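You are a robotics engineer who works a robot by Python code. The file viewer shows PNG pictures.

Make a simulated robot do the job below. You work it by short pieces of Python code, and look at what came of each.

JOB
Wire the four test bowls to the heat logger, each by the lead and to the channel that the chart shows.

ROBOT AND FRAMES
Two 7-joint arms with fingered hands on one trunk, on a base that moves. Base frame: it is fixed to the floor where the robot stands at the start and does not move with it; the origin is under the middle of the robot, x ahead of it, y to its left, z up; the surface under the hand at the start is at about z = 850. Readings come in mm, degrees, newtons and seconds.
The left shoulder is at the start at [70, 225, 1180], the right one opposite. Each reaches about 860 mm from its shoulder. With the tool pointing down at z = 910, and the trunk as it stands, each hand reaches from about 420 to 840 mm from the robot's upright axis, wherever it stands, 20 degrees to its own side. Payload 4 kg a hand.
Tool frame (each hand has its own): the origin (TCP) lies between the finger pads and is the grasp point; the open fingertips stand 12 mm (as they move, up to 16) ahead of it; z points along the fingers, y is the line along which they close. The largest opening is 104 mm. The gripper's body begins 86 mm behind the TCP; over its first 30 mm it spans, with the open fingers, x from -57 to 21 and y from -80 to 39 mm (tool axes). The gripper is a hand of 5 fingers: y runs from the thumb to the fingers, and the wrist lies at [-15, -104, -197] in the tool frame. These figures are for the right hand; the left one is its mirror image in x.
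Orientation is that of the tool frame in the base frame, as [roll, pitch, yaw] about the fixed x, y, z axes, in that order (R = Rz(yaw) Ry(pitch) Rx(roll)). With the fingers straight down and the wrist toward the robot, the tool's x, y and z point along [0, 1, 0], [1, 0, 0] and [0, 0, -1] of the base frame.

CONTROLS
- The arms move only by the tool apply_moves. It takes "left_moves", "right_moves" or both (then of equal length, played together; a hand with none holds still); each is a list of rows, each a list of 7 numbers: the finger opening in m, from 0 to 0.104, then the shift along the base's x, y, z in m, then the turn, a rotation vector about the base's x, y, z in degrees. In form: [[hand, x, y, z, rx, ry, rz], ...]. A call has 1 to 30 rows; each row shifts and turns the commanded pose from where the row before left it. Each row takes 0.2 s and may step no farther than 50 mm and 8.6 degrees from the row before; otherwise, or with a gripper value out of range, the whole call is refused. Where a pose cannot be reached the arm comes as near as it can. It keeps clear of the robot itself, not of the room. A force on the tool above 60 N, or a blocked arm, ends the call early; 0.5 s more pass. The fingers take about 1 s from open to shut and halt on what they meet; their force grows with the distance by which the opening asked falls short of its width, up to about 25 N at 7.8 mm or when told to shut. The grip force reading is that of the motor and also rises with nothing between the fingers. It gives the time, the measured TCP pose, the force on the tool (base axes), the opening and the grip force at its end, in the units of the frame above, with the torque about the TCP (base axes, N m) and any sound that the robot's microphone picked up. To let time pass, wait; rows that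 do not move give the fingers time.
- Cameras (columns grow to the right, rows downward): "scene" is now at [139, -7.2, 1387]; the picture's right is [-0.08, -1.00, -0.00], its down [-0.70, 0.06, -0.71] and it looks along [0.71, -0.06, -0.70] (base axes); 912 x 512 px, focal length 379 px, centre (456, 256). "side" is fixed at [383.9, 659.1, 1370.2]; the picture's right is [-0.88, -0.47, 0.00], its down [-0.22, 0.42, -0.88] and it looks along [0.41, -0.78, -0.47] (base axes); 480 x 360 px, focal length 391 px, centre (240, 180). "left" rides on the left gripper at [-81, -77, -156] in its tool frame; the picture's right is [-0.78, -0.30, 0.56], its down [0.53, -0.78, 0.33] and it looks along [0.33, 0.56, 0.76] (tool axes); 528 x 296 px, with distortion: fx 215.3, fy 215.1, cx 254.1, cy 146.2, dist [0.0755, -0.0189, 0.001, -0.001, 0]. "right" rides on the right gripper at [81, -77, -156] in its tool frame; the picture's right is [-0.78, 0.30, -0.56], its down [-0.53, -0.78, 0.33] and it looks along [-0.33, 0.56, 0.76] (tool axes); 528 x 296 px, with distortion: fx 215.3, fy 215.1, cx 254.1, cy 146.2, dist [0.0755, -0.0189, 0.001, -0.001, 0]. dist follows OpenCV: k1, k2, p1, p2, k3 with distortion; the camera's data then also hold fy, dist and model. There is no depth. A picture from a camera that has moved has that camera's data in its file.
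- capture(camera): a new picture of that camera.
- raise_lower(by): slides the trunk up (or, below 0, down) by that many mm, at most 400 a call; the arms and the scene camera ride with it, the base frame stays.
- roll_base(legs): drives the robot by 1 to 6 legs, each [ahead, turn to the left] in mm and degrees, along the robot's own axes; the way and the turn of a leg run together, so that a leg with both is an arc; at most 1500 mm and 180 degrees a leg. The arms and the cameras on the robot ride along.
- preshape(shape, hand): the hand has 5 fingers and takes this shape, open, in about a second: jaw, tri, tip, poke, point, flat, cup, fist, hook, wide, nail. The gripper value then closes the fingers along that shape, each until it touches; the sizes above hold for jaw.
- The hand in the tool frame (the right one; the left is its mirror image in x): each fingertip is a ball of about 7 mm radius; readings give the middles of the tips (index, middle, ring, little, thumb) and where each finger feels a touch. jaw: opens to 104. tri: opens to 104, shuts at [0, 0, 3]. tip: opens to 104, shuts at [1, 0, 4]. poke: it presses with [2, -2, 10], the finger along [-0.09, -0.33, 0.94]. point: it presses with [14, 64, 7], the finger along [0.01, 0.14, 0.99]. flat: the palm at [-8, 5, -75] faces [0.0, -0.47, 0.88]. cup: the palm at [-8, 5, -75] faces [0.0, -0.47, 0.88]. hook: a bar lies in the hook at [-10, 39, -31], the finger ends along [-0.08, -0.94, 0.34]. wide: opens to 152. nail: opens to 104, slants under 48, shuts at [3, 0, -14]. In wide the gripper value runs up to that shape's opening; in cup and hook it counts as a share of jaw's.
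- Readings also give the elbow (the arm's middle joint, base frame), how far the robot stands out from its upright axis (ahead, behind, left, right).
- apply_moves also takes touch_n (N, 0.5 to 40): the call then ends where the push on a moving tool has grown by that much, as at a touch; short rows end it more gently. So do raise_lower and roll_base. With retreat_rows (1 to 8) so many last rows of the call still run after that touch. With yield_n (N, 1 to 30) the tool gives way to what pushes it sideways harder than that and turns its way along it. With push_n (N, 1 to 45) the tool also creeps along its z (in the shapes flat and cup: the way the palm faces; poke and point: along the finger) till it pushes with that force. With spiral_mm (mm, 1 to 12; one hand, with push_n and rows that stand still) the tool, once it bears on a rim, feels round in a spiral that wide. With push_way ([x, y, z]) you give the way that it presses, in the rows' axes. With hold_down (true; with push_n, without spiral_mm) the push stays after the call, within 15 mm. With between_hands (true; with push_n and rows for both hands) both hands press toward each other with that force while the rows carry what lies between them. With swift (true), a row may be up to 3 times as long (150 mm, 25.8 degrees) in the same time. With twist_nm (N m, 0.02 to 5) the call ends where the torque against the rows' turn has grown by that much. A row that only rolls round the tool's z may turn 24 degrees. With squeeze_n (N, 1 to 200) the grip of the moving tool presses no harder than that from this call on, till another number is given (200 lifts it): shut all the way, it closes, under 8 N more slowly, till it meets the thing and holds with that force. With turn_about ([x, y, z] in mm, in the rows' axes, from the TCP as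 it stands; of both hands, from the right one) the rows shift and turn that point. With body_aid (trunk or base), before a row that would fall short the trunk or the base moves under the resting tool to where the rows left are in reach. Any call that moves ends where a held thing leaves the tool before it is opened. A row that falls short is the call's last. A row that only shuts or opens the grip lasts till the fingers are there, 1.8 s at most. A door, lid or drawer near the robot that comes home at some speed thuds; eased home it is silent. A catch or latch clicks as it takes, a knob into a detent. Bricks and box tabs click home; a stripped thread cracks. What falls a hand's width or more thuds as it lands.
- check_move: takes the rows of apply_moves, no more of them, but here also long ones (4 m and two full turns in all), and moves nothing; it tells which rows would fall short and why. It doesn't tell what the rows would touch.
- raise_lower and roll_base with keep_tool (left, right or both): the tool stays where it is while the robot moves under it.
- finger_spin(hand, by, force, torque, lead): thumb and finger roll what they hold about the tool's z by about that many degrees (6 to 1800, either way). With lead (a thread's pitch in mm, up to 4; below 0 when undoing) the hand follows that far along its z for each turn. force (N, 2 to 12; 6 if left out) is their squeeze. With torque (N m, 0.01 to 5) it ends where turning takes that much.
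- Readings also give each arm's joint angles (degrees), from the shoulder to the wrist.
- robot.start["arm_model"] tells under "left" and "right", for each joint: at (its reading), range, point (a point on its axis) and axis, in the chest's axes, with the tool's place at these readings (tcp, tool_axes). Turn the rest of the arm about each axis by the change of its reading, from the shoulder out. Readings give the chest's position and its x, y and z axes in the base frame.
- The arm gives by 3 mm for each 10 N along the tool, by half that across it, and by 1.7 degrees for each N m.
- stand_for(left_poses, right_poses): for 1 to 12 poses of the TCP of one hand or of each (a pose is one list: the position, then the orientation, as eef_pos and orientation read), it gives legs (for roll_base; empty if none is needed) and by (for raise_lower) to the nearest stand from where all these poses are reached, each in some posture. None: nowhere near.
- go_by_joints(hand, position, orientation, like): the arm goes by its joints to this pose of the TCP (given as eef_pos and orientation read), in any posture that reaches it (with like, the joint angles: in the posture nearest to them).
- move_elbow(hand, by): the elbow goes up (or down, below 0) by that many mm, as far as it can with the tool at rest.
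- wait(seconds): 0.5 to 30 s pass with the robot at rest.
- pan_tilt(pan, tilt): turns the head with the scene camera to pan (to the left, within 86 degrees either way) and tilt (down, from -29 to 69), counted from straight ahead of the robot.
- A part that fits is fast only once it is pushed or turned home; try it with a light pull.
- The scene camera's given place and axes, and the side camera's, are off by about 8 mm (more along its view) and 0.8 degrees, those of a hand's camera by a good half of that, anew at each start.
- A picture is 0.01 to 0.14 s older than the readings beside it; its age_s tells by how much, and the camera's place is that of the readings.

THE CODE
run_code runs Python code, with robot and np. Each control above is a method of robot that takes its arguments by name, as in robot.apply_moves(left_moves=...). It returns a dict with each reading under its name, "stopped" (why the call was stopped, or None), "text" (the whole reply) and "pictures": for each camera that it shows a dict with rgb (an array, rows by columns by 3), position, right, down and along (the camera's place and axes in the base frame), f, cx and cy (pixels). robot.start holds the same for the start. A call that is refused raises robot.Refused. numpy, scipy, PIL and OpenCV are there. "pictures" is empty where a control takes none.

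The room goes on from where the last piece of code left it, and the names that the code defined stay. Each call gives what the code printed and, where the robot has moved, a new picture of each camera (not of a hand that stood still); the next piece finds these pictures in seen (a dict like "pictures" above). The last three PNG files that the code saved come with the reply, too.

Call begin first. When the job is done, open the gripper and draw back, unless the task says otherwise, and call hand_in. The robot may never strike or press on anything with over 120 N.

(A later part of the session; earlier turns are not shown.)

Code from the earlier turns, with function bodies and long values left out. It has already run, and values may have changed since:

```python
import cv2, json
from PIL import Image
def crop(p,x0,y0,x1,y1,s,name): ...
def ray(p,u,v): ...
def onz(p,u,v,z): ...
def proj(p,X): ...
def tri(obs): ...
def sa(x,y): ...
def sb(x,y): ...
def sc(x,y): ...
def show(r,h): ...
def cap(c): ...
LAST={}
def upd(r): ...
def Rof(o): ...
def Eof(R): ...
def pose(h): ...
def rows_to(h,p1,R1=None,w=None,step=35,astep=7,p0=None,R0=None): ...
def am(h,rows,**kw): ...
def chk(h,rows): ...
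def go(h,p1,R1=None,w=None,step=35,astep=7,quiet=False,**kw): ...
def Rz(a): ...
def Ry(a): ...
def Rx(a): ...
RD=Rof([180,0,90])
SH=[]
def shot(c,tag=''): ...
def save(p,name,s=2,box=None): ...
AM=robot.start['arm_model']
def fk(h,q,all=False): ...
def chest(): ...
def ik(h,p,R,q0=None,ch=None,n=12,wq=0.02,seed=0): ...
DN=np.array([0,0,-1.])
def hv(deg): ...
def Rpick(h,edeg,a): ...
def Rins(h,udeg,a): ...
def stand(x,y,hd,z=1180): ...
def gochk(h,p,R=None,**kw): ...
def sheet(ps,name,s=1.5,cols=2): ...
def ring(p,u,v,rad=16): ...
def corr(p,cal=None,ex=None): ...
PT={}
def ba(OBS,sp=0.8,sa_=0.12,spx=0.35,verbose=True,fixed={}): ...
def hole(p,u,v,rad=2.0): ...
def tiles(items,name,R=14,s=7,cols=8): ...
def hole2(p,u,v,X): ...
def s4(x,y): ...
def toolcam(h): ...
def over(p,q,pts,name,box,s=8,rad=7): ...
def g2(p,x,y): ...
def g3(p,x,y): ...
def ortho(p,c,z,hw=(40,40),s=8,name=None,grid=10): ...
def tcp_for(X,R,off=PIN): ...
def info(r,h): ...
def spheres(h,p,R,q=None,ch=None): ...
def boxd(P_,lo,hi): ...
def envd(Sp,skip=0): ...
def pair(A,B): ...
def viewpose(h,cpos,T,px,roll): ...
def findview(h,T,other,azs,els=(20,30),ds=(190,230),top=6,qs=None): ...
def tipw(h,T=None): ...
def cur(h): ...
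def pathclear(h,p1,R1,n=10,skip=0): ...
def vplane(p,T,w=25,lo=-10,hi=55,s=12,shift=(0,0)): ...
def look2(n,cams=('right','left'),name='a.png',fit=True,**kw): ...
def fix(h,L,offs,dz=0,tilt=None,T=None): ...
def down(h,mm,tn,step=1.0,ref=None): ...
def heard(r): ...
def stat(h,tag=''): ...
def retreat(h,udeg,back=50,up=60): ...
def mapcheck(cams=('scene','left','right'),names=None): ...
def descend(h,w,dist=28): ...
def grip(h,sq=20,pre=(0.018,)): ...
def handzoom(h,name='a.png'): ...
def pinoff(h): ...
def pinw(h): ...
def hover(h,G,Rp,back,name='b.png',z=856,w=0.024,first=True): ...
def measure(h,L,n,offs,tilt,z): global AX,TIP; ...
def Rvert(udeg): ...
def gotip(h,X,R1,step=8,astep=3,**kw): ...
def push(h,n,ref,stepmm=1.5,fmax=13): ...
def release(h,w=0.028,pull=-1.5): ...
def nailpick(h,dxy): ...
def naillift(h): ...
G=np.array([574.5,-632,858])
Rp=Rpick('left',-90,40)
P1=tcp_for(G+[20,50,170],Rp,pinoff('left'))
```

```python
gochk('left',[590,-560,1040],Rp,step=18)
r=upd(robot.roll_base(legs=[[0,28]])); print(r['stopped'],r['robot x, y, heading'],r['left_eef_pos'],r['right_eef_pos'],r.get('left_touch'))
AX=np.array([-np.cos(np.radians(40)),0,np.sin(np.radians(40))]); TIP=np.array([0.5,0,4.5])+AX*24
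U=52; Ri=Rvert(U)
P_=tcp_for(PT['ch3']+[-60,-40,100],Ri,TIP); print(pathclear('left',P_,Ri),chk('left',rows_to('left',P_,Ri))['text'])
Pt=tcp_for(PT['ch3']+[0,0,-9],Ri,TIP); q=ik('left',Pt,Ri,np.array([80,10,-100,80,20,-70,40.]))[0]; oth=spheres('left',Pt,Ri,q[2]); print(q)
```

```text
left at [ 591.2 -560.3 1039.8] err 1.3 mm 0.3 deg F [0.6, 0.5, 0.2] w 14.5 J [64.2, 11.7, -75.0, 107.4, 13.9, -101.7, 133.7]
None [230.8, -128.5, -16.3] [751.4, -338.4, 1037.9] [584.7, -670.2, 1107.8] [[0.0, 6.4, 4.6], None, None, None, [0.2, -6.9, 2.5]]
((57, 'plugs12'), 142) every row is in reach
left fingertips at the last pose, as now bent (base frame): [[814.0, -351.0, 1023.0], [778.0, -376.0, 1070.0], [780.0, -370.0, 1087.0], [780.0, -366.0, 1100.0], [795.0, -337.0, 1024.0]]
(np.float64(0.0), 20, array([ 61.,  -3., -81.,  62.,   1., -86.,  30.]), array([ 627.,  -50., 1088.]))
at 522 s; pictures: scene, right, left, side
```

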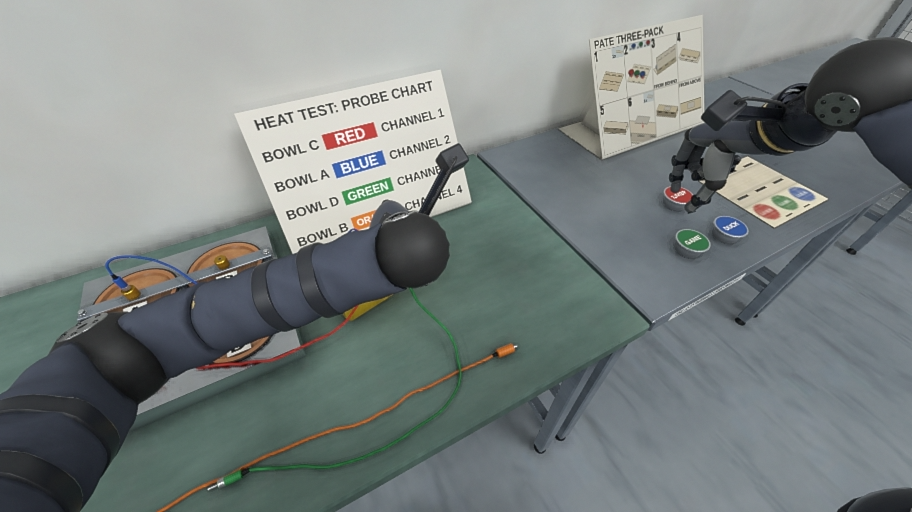

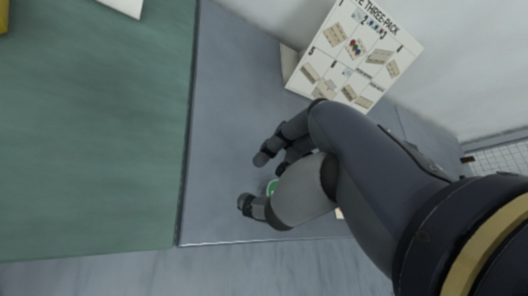

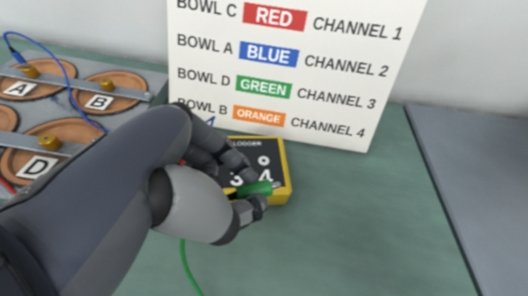

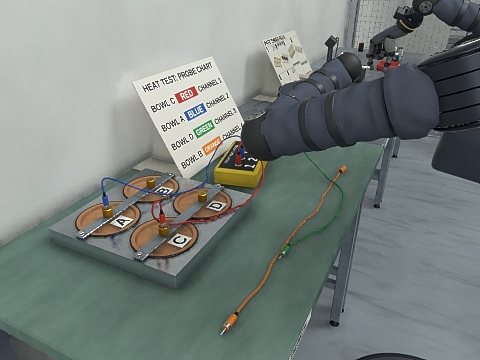

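```python
gochk('left',P_,Ri,step=15,astep=4); print(LAST.get('left_touch'))
Pt=tcp_for(PT['ch3']+[0,0,10],Ri,TIP); oth=spheres('left',Pt,Ri,q[2])
V=findview('right',PT['ch3']+[0,0,10],oth,[-70,-80,-90,-100],ds=(220,260,300),top=5,qs=np.array([60,40,-60,58,-4,19,31.]))
```

```text
left at [ 802.9 -346.4 1025.7] err 2.5 mm 0.1 deg F [-0.3, 0.2, -0.9] w 14.4 J [83.2, -7.5, -96.3, 72.3, 27.9, -98.4, 40.5]
[[0.1, 6.0, 4.0], None, None, None, [1.1, -6.6, 3.4]]
0 (-90, 30, 300, (108, 240), -90) [ 766. -443.  933.] [-121.   17.  -13.] 29 [ 80.  28. -94.  50. -64.  86. -71.] (44, 'logger') 52
1 (-90, 20, 300, (108, 240), -90) [ 766. -445.  908.] [-110.   19.  -10.] 26 [ 74.  24. -91.  37. -58.  89. -83.] (26, 'table') 68
2 (-100, 20, 300, (108, 240), -90) [ 742. -425.  908.] [-110.   19.  -20.] 38 [ 70.  37. -86.  62. -62.  77. -64.] (26, 'table') 36
3 candidates
at 528 s; pictures: scene, left, side
```

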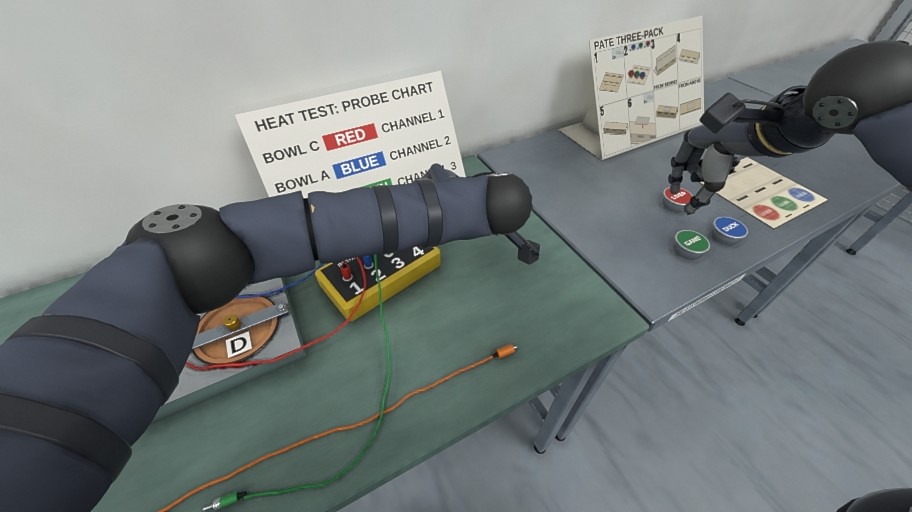

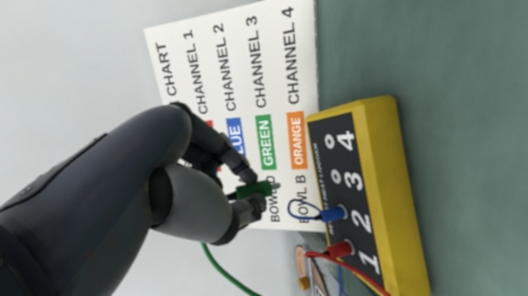

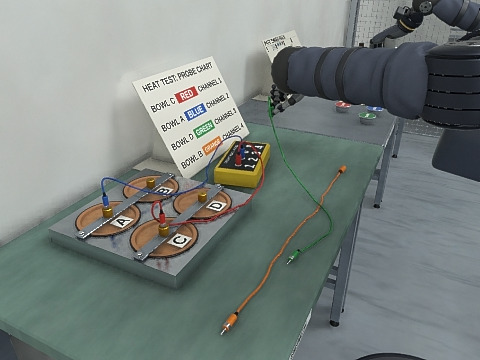

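```python
def findview(h,T,other,azs,els=(15,25,35),ds=(190,230),top=6,qs=None,minp=25):
    out=[]; pxs=[(400,150),(450,150),(400,60),(400,240),(330,50),(250,40),(160,50),(330,260),(470,70),(470,240)]
    if h=='right': pxs=[(508-a,b) for a,b in pxs]
    c,C=chest(); sh=c+C@np.array(AM[h]['point'][1])
    for az in azs:
      for el in els:
        for d in ds:
          cpos=np.array(T)+d*(hv(az)*np.cos(np.radians(el))-DN*np.sin(np.radians(el)))
          for px in pxs:
            for roll in range(-120,121,20):
                p,R=viewpose(h,cpos,T,px,roll); Sp=spheres(h,p,R); dw=np.linalg.norm(Sp[8,:3]-sh)
                if dw>620: continue
                e=envd(Sp)[0]; pr=pair(Sp,other)
                if e>minp and pr>minp: out.append((min(e,pr,55)-d*0.1,az,el,d,px,roll,p,R))
    out.sort(key=lambda x:-x[0]); res=[]
    for o in out[:50]:
        s=ik(h,o[6],o[7],np.array(LAST[h+'_joint angles']) if qs is None else qs)[0]
        if s[0]<1 and s[1]>10:
            Sp=spheres(h,o[6],o[7],s[2]); e=envd(Sp); pr=pair(Sp,other)
            if e[0]>minp and pr>minp:
                res.append((o[6],o[7],s[2])); print(len(res)-1,o[1:6],o[6].round(),Eof(o[7]).round(),s[1],s[2],e,pr)
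                if len(res)>=top: break
    print(len(out),'candidates'); return res
U=38; Ri=Rvert(U)
Pt=tcp_for(PT['ch3']+[0,0,10],Ri,TIP); q=ik('left',Pt,Ri,np.array(LAST['left_joint angles']))[0]; oth=spheres('left',Pt,Ri,q[2]); print(q)
V=findview('right',PT['ch3']+[0,0,10],oth,[-90,-100,-110],ds=(240,290),top=8)
```

```text
(np.float64(0.0), 29, array([ 70.,   6., -94.,  77.,  12., -79.,  32.]), array([ 663.,   -4., 1132.]))
0 (-90, 35, 290, (58, 150), -120) [ 740. -441.  955.] [-111.   11.   10.] 19 [ 76.  27. -85.  46. 112. -96.  84.] (69, 'logger') 76
1 (-90, 35, 290, (38, 240), -100) [ 748. -460.  935.] [-126.   14.   -1.] 22 [ 77.  28. -84.  53. 100. -93. 100.] (63, 'table') 82
2 (-90, 35, 290, (38, 240), -80) [ 732. -434.  971.] [-128.   30.  -13.] 13 [  84.   25.  -97.   49.  117. -102.  115.] (82, 'logger') 63
3 (-100, 35, 290, (38, 240), -100) [ 723. -437.  935.] [-126.   14.  -11.] 29 [ 77.  37. -87.  71. 103. -86. 118.] (63, 'table') 68
4 (-110, 25, 290, (38, 70), -20) [ 879. -395. 1105.] [121.  70. 157.] 18 [  61.   16.  -29.   41.  124.  -84. -154.] (149, 'table') 67
5 (-110, 35, 240, (38, 70), -20) [ 905. -323. 1088.] [ 149.   68. -177.] 22 [  66.   13.  -43.   42.  123.  -74. -150.] (99, 'plugs12') 50
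6 (-110, 35, 290, (38, 70), -20) [ 891. -361. 1116.] [ 149.   68. -177.] 26 [  66.   16.  -36.   46.  120.  -79. -146.] (143, 'plugs12') 76
7 (-110, 35, 290, (108, 60), -20) [ 907. -368. 1088.] [ 171.   65. -161.] 29 [  66.   17.  -42.   49.  113.  -72. -143.] (124, 'plugs12') 52
82 candidates
at 528 s; pictures: none, as the robot has not moved
```

```python
gotip('left',PT['ch3']+[-10,-10,85],Ri,step=12)
gotip('left',PT['ch3']+[0,0,45],Ri)
pv,Rv,_=V[3]
P1=pv+[-30,-110,50]; print(pathclear('right',P1,Rv))
if gochk('right',P1,Rv):
    print(pathclear('right',pv,Rv,5)); gochk('right',pv,Rv,step=20)
L=look2('ch3',cams=('left','right'),hi=95,s=9)
```

```text
STOP stopped in row 1 (left hand): the held thing left the tool; the commanded pose is now the measured one
tip err [-51.05 -32.71  16.01] touch None gf 19.9 J [83.4, -7.5, -96.4, 72.3, 28.1, -98.4, 40.5]
tip err [ 0.76  3.09 -1.79] touch None gf 20.2 J [77.5, 7.5, -97.7, 80.3, 19.0, -79.8, 33.6]
((113, 'table'), 159)
right at [ 693.6 -546.6  984.9] err 1.1 mm 0.5 deg F [-0.6, 0.4, 0.2] w 26.8 J [65.9, 42.3, -56.4, 66.0, 87.3, -106.6, 107.6]
((63, 'table'), 77)
right at [ 721.5 -435.9  936.7] err 2.2 mm 0.4 deg F [1.0, 0.8, 0.1] w 26.8 J [62.3, 33.0, -59.9, 70.9, 84.7, -99.4, 119.1]
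left shift px [-0.14  1.51] right [ 0.22 -0.97  0.  ]
right shift px [-3.21  0.64] right [ 0.99 -0.17  0.  ]
at 541 s; pictures: scene, right, left, side, a.png
```

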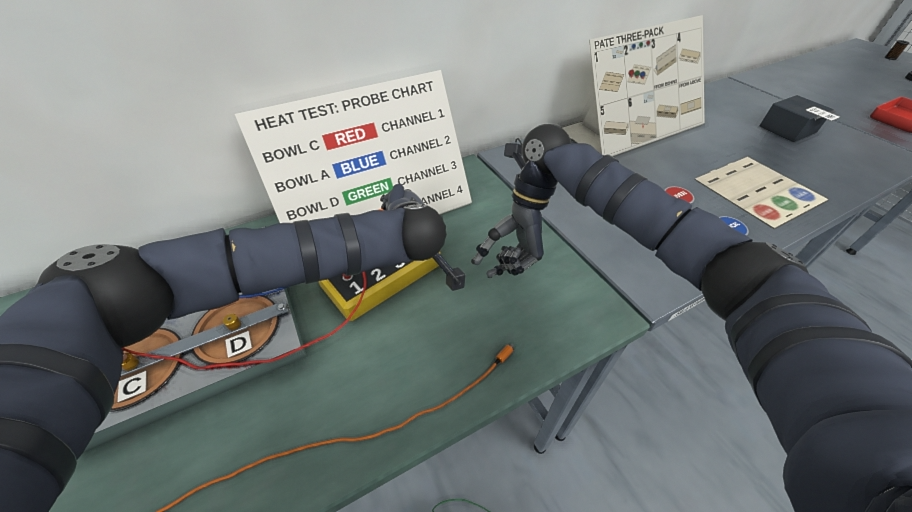

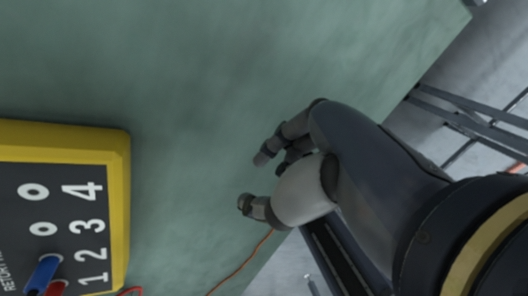

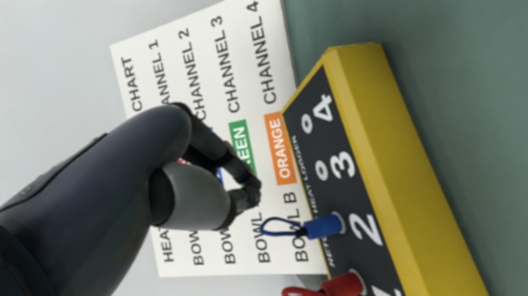

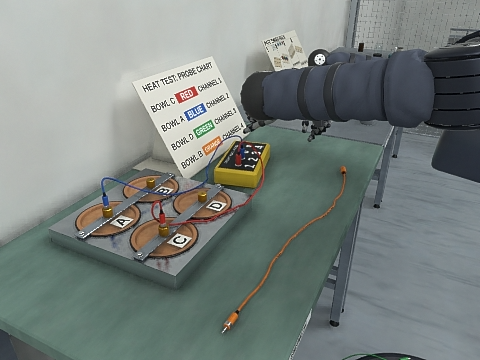

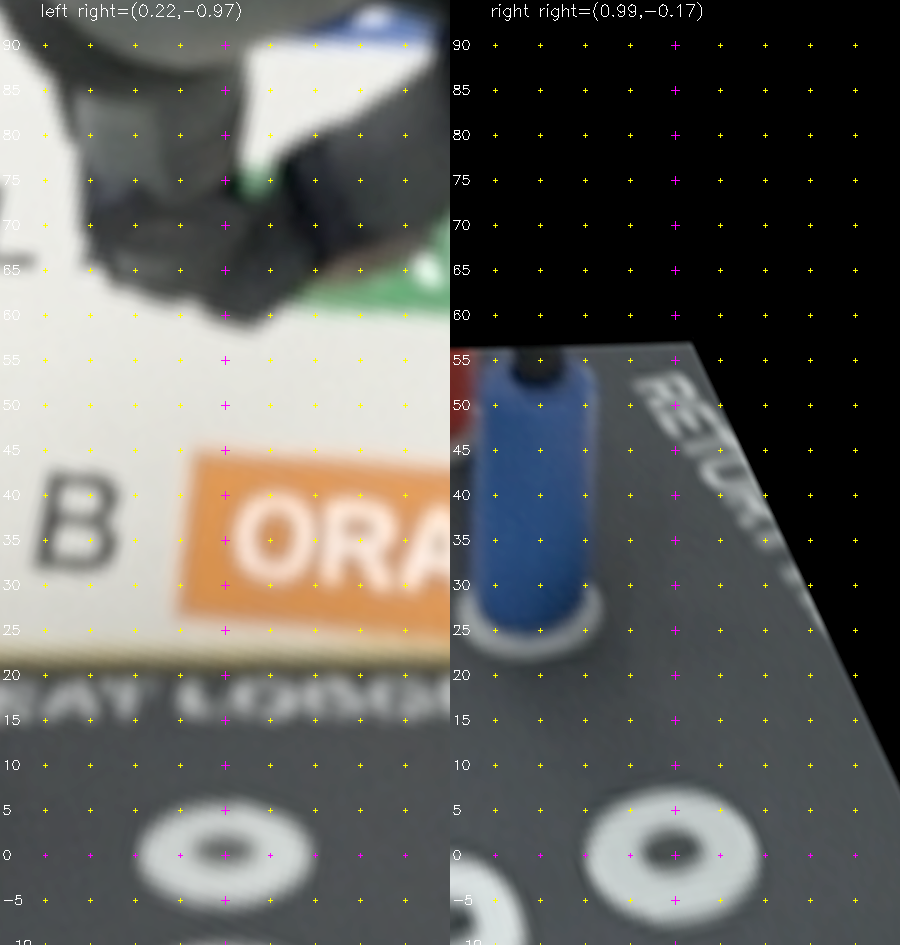

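```python
go('right',P1,Rv,step=20)
p0,R0=pose('left'); go('left',p0+[-40,-20,130],R0,w=0.028,step=20)
go('right',[600,-650,1110],RD)
go('left',[740,20,1130],RD)
r=upd(robot.pan_tilt(pan=0,tilt=69)); s=shot('scene'); save(s,'a.png',3,(250,180,700,420))
print(r['robot x, y, heading'])
```

```text
right at [ 694.3 -545.5  983.3] err 2.7 mm 0.3 deg F [-0.4, 1.5, 0.1] w 26.8 J [65.7, 42.4, -56.0, 66.5, 86.8, -106.7, 107.7]
left at [ 821.4 -321.3 1099.4] err 2.4 mm 0.1 deg F [-1.1, 0.0, -0.4] w 30.2 J [88.8, 5.2, -89.6, 88.4, 29.8, -92.8, 28.1]
right at [ 601.1 -650.2 1110.6] err 1.3 mm 0.2 deg F [0.0, 0.9, 0.6] w 26.8 J [62.2, 81.9, -48.0, 108.8, 85.0, -68.2, 9.5]
left at [ 739.3   20.2 1132.4] err 2.5 mm 0.2 deg F [-0.2, 0.8, 0.1] w 30.2 J [80.4, 70.4, -60.9, 133.5, 64.8, -97.7, 72.4]
[230.8, -128.5, -16.4]
at 554 s; pictures: scene, right, left, side, a.png
```

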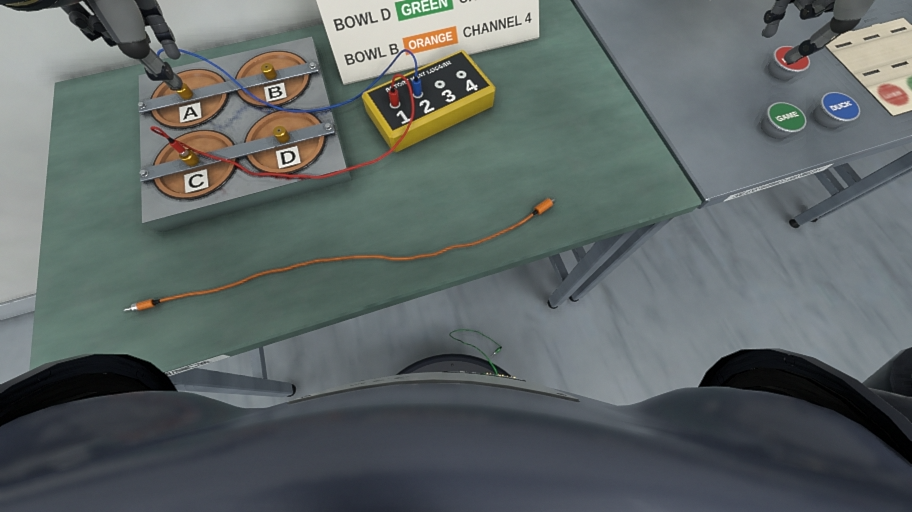

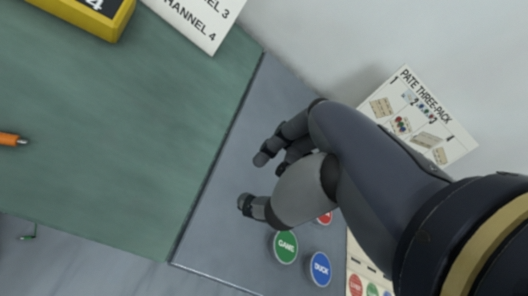

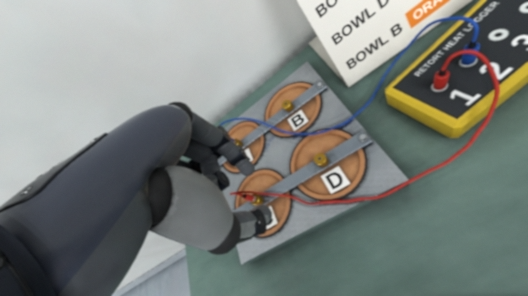

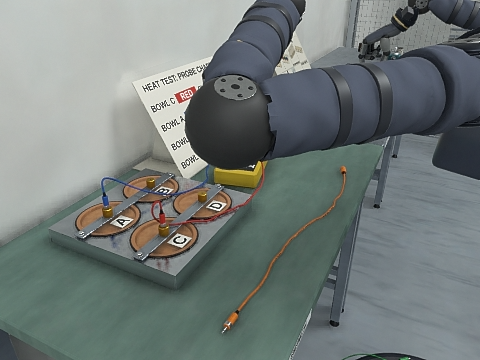

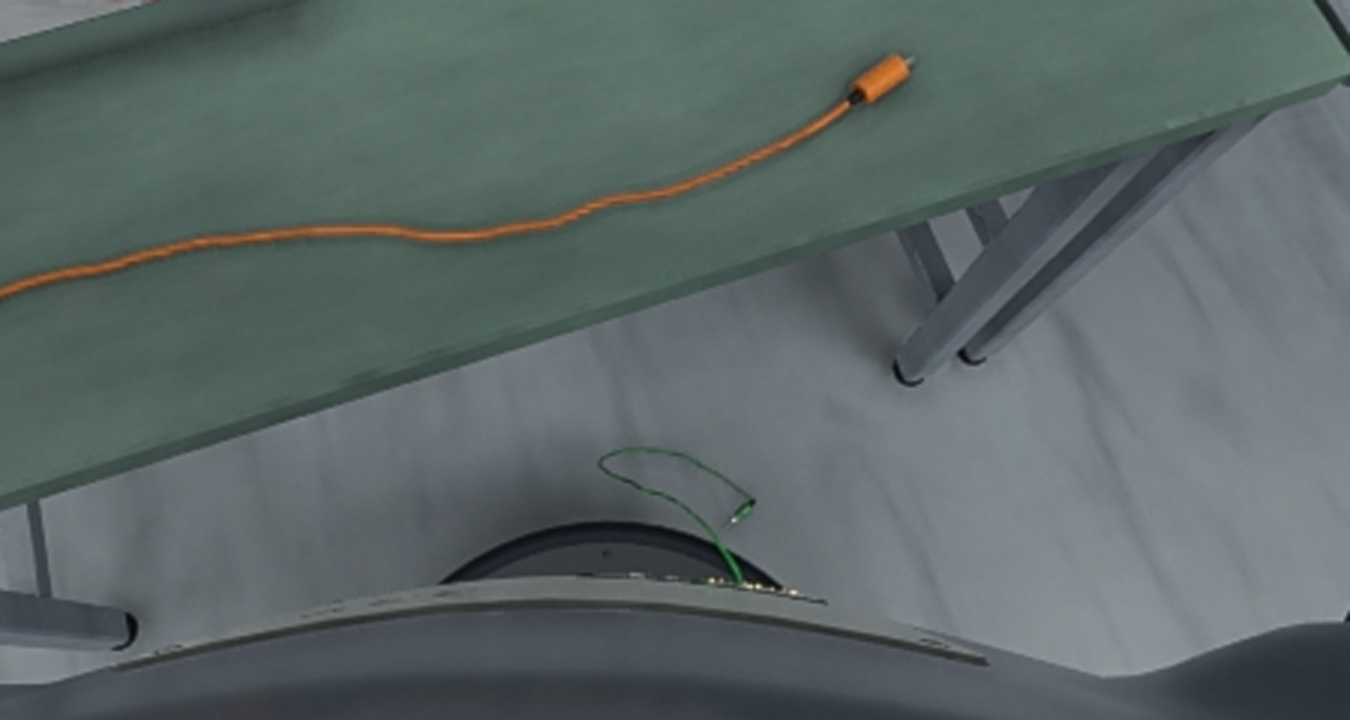

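```python
print(onz(corr(s),250+742/3,180+512/3,6),onz(corr(s),250+600/3,180+462/3,3))
R_=Ry(15)@Rz(-10)@RD
for P_ in ([450,-560,1000],):
    print(chk('right',rows_to('right',P_,R_))['text']); print(pathclear('right',P_,R_))
    gochk('right',P_,R_)
p=shot('right'); save(p,'a.png',3); print(p['position'])
```

```text
[ 471.42 -374.84    6.  ] [ 581.09 -226.34    3.  ]
every row is in reach
right fingertips at the last pose, as now bent (base frame): [[469.0, -563.0, 991.0], [457.0, -566.0, 1047.0], [453.0, -583.0, 1057.0], [452.0, -594.0, 1064.0], [428.0, -555.0, 1003.0]]
((140, 'table'), 411)
right at [ 448.5 -560.4  999.4] err 1.7 mm 0.4 deg F [-0.6, 0.1, 0.0] w 26.8 J [49.0, 99.9, -57.8, 140.4, 71.1, -63.7, 40.3]
[ 428.8 -466.4 1165.9]
at 555 s; pictures: scene, right, side, a.png
```

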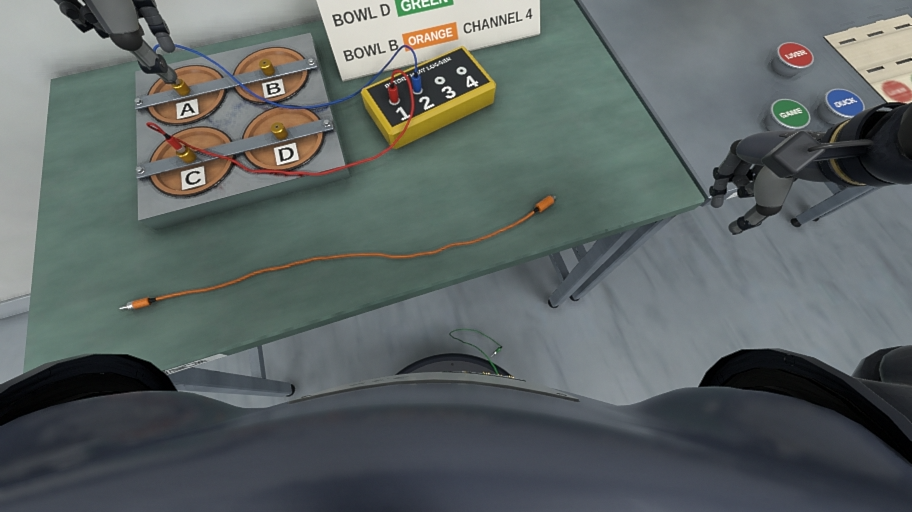

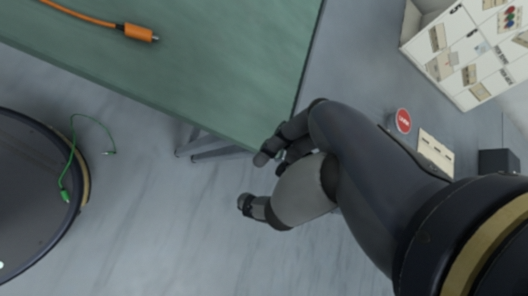

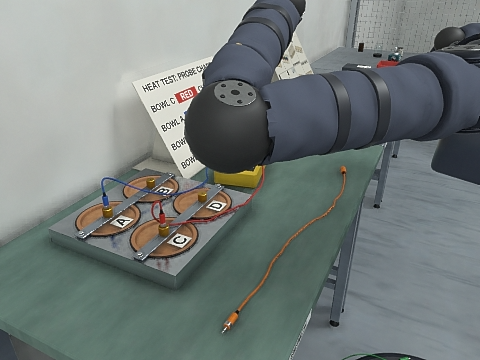

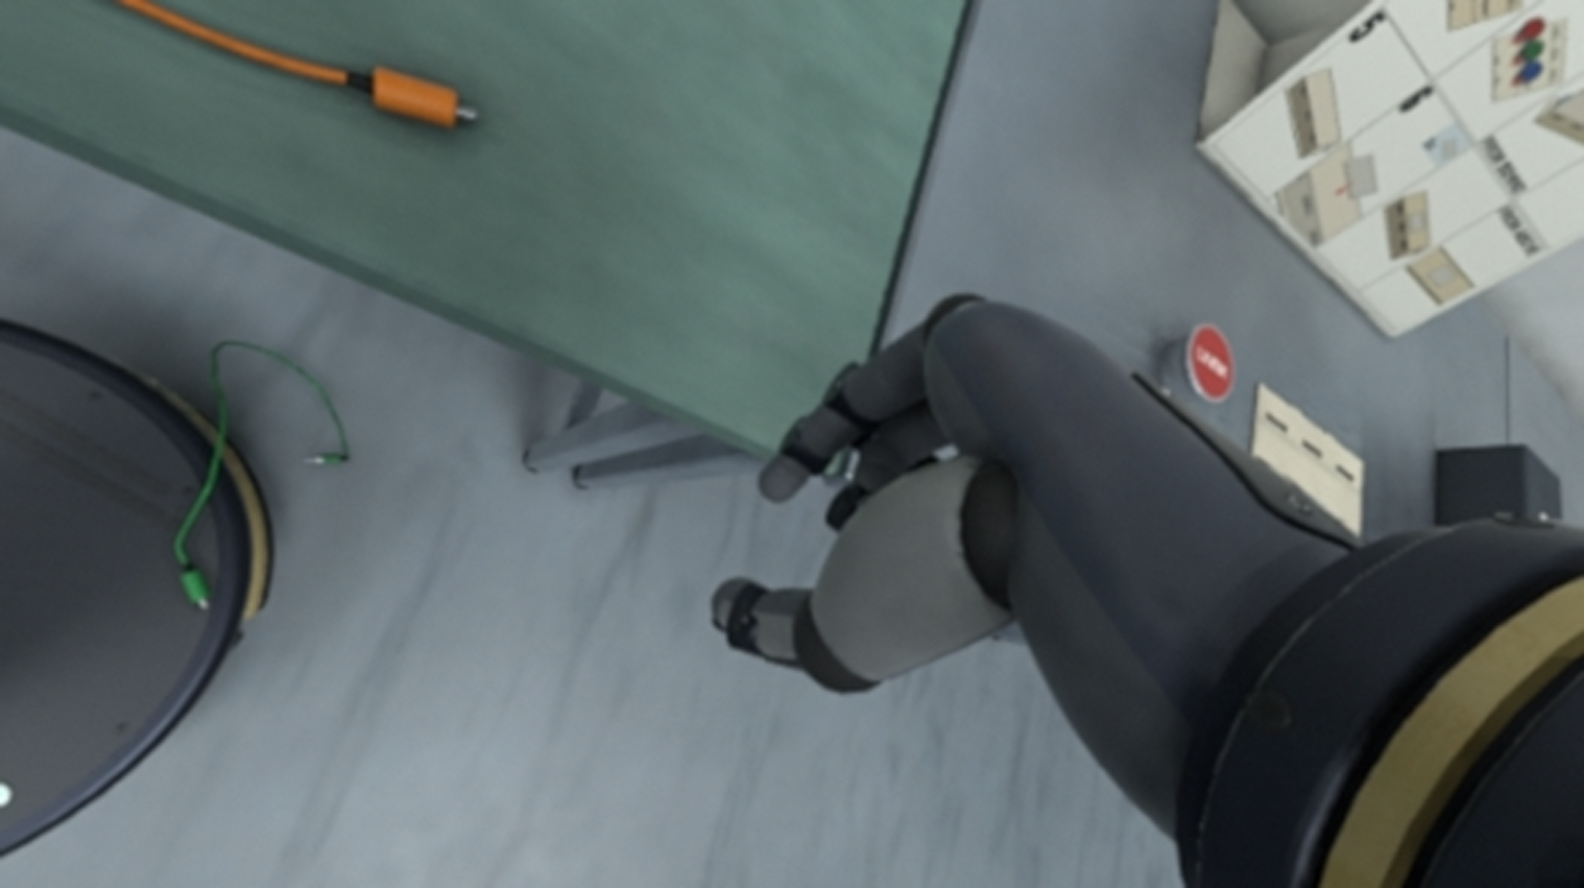

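```python
ims=[]
for pn in (86,-86):
    upd(robot.pan_tilt(pan=pn,tilt=45)); ims.append(shot('scene')['rgb'])
Image.fromarray(np.vstack(ims)).save('a.png')
upd(robot.pan_tilt(pan=0,tilt=65))
Rb=Ry(50)@RD
Pb=[520,330,1130]
print(chk('left',rows_to('left',Pb,Rb))['text'],pathclear('left',Pb,Rb))
```

```text
every row is in reach
left fingertips at the last pose, as now bent (base frame): [[531.0, 329.0, 1111.0], [554.0, 339.0, 1163.0], [559.0, 355.0, 1172.0], [563.0, 367.0, 1176.0], [504.0, 330.0, 1145.0]] ((163, 'redC'), 437)
at 562 s; pictures: scene, side, a.png
```

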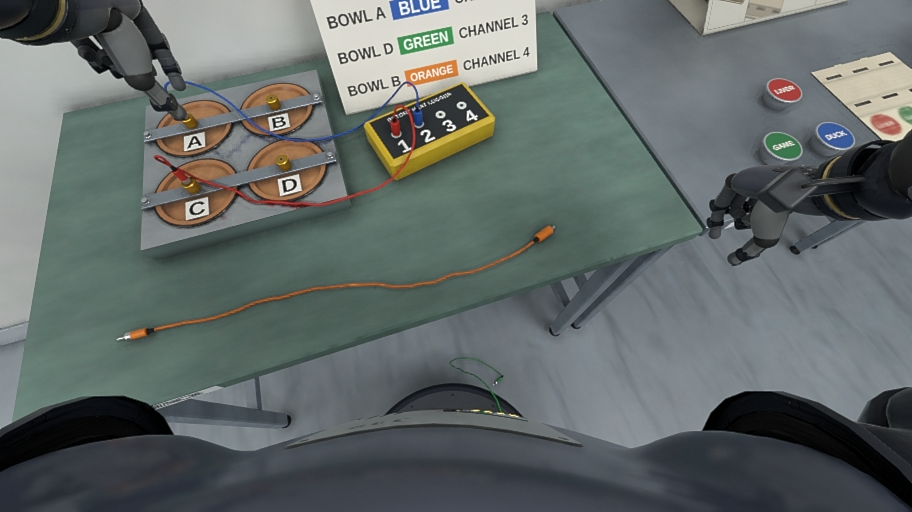

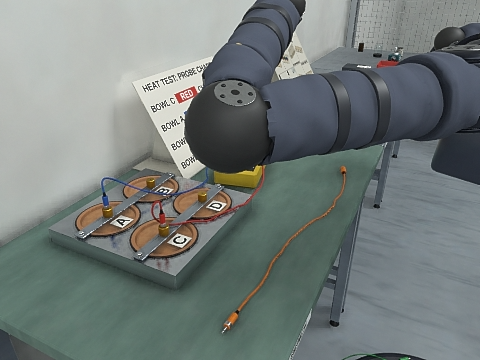

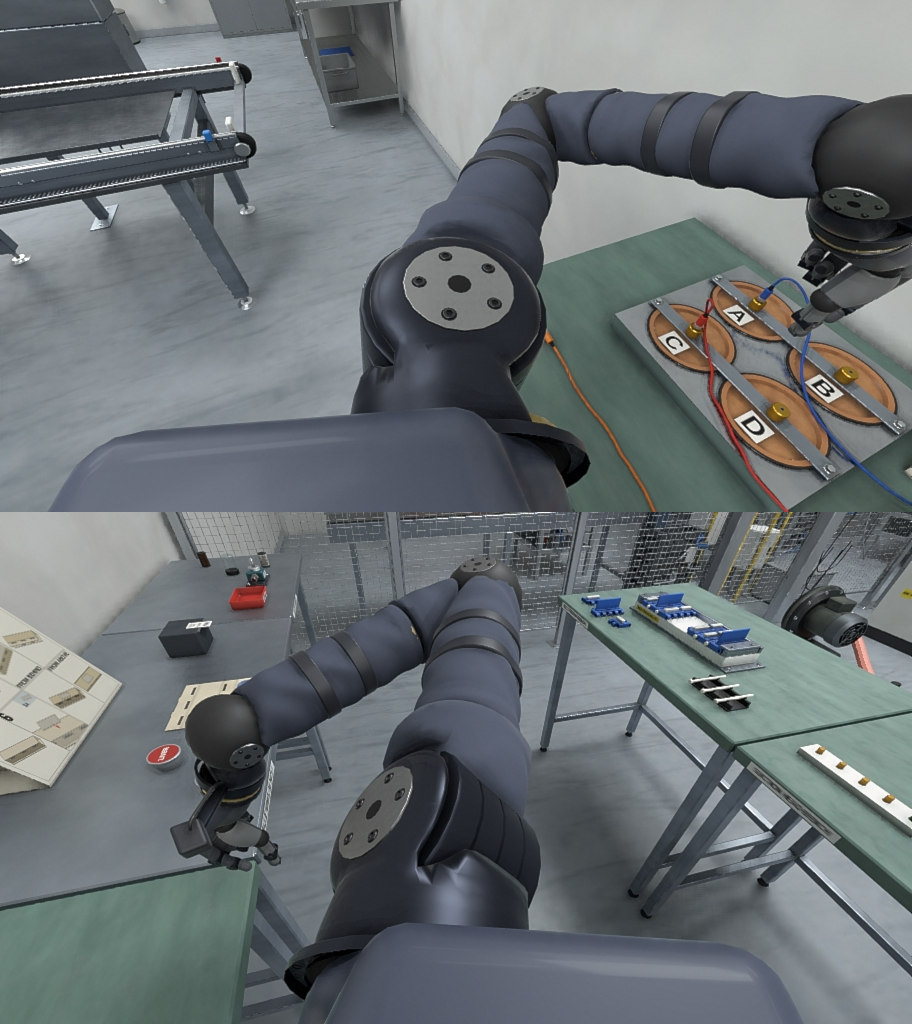

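```python
sl,sr=SH[-2],SH[-1]
for uv,z in [((543,237),0),((635,382),0),((646,403),0),((560,83),850),((735,236),850),((905,375),850)]: print('R',onz(corr(sr),*uv,z))
for uv,z in [((245,304),0),((247,210),0),((20,260),0),((250,150),800),((0,200),800)]: print('L',onz(corr(sl),*uv,z))
print(LAST['stands out'],LAST['right_elbow'],LAST['left_elbow'])
```

```text
R [ -604.75 -1710.45     0.  ]
R [-628.2  -790.39   -0.  ]
R [-621.64 -701.86    0.  ]
R [ -550.15 -1746.24   850.  ]
R [-551.26 -741.7   850.  ]
R [-570.07 -368.33  850.  ]
L [-224.17 1376.15    0.  ]
L [-219.48 2169.74    0.  ]
L [-1360.34  2138.76     0.  ]
L [  81.68 1294.12  800.  ]
L [-589.69 1244.87  800.  ]
[497.0, 270.0, 601.0, 625.0] [116.0, -672.8, 1273.6] [568.3, 323.9, 1229.7]
at 562 s; pictures: none, as the robot has not moved
```

```python
ims=[]
for i in range(3):
    r=upd(robot.roll_base(legs=[[-70,0]])); print(r['stopped'],r['robot x, y, heading'],heard(r))
    p=shot('right'); ims.append(cv2.resize(p['rgb'][60:296,0:260],None,fx=2,fy=2,interpolation=cv2.INTER_CUBIC))
Image.fromarray(np.hstack(ims)).save('a.png')
```

```text
None [159.9, -108.0, -16.3] []
None [91.2, -89.7, -16.5] []
None [24.0, -73.7, -16.5] []
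at 568 s; pictures: scene, right, left, side, a.png
```

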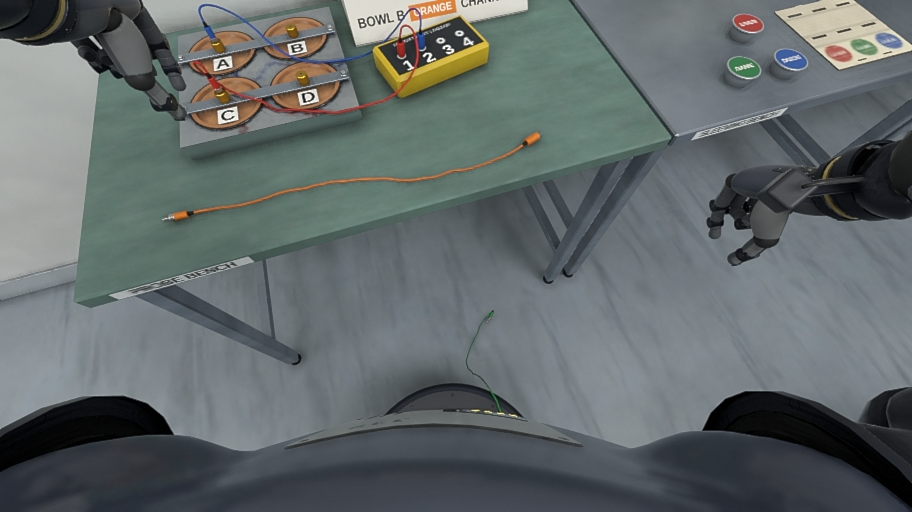

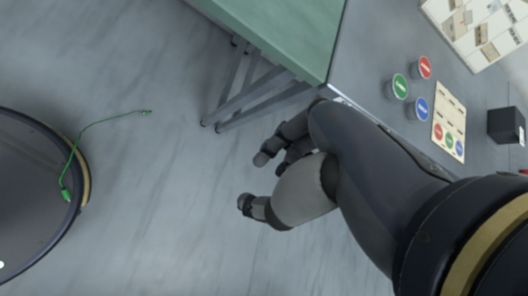

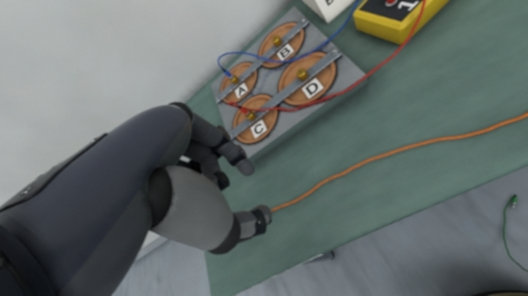

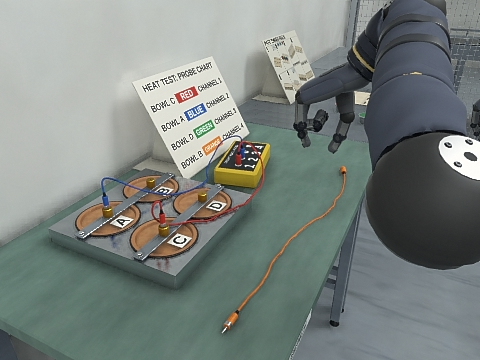

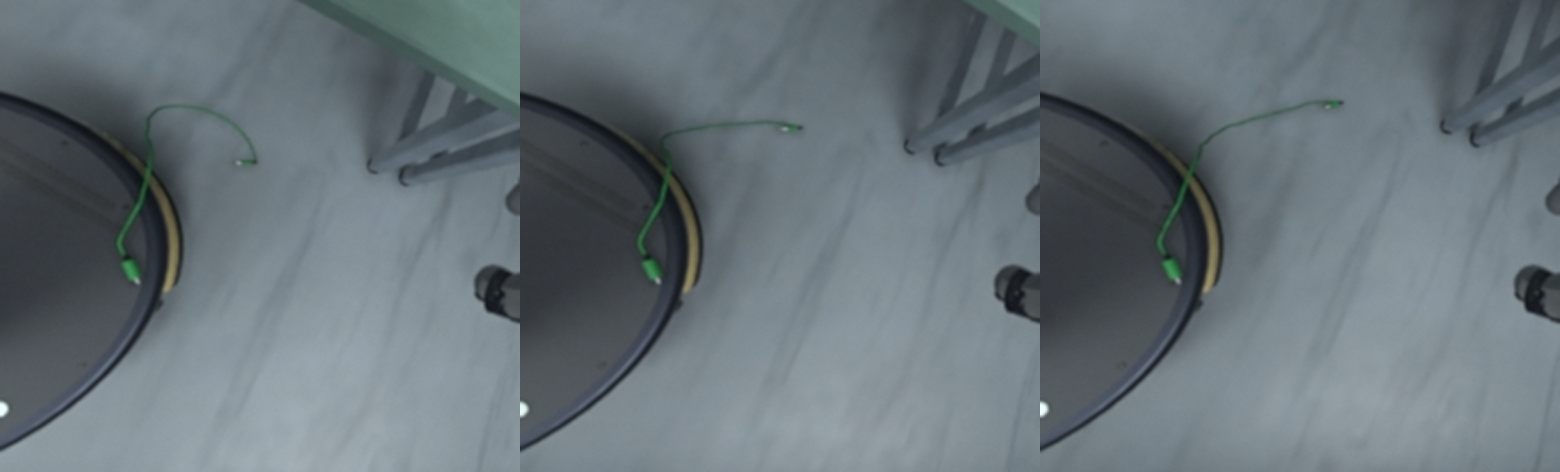

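```python
ims=[]
for i in range(3):
    r=upd(robot.roll_base(legs=[[-60,0]])); print(r['stopped'],r['robot x, y, heading'],heard(r))
    p=shot('right'); ims.append(cv2.resize(p['rgb'][60:296,0:260],None,fx=2,fy=2,interpolation=cv2.INTER_CUBIC))
Image.fromarray(np.hstack(ims)).save('a.png')
s=shot('scene'); ortho(s,(350,-250),5,(220,220),s=2,grid=50,name='b.png')
```

```text
None [-33.1, -51.4, -16.9] []
None [-88.2, -34.6, -16.3] []
None [-148.6, -19.6, -16.4] []
at 573 s; pictures: scene, right, left, side, a.png, b.png
```

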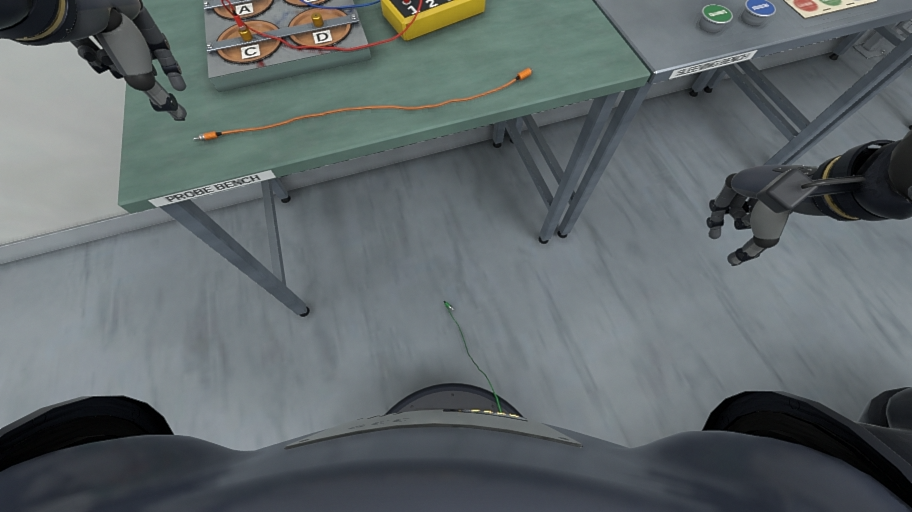

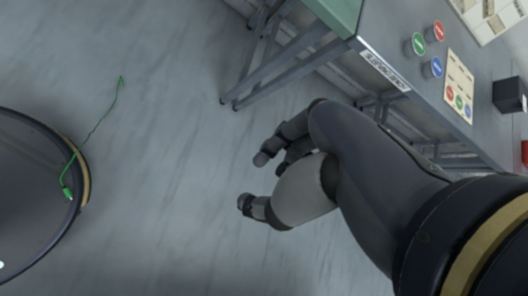

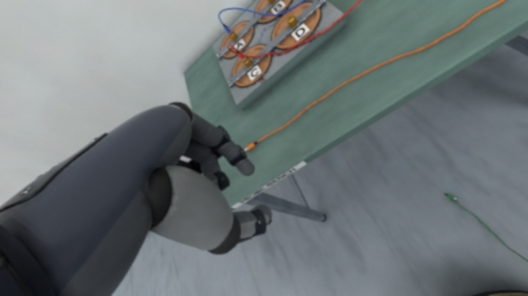

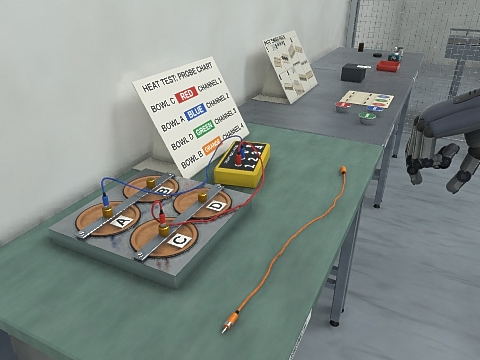

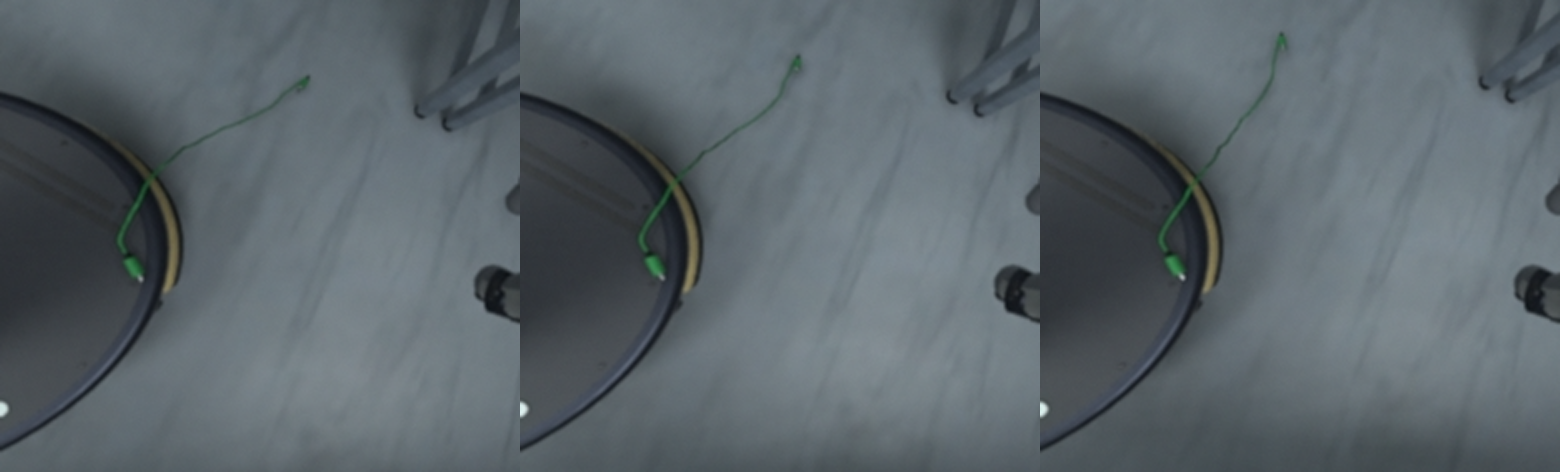

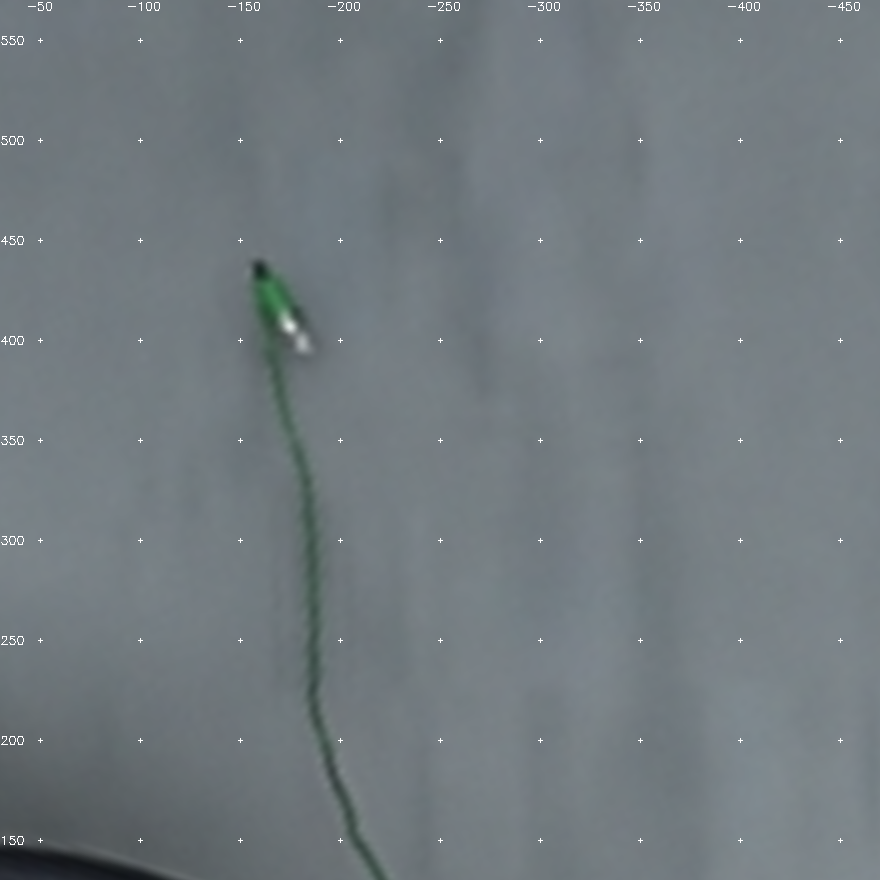

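```python
bx,by,bh=LAST['robot x, y, heading']
def loc(x,y,z): return np.r_[np.array([bx,by])+(Rz(bh)@[x,y,0])[:2],z]
for z in (200,250,300): X=onz(corr(p),66,194,z); print(z,Rz(-bh)@(X-[bx,by,0]))
Rl=Rz(bh)@RD
gochk('right',loc(480,-300,1120),Rl); gochk('left',loc(470,330,1150),Rl)
r=upd(robot.preshape(shape='nail',hand='right')); am('right',[[0.026,0,0,0,0,0,0]])
r=upd(robot.raise_lower(by=-350)); print(r['stopped'],r['chest position'],r['left_eef_pos'],r['right_eef_pos'])
r=upd(robot.raise_lower(by=-270)); print(r['stopped'],r['chest position'],r['left_eef_pos'],r['right_eef_pos'],r['trunk travel left (down, up)'])
upd(robot.pan_tilt(pan=0,tilt=58))
s=shot('scene'); ortho(s,(400,-170),5,(70,70),s=6,grid=10,name='b.png')
```

```text
200 [ 125.84 -177.21  200.  ]
250 [ 133.92 -181.72  250.  ]
300 [ 142.   -186.23  300.  ]
right at [ 226.3 -442.1 1118.1] err 2.2 mm 0.2 deg F [-0.2, 0.8, 0.2] w 26.8 J [64.0, 70.8, -44.0, 125.7, 67.3, -87.6, 47.4]
left at [ 395.9  165.4 1152.3] err 2.6 mm 0.2 deg F [0.2, 0.4, -0.9] w 30.2 J [80.9, 77.9, -57.3, 123.8, 75.7, -84.5, 44.0]
None [-147.2, -16.5, 890.8] [396.2, 164.1, 802.1] [225.6, -442.9, 769.7]
None [-147.8, -17.8, 618.9] [396.5, 164.2, 532.6] [227.3, -442.4, 500.0] [-114.0, 826.0]
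at 589 s; pictures: scene, right, left, side, b.png
```

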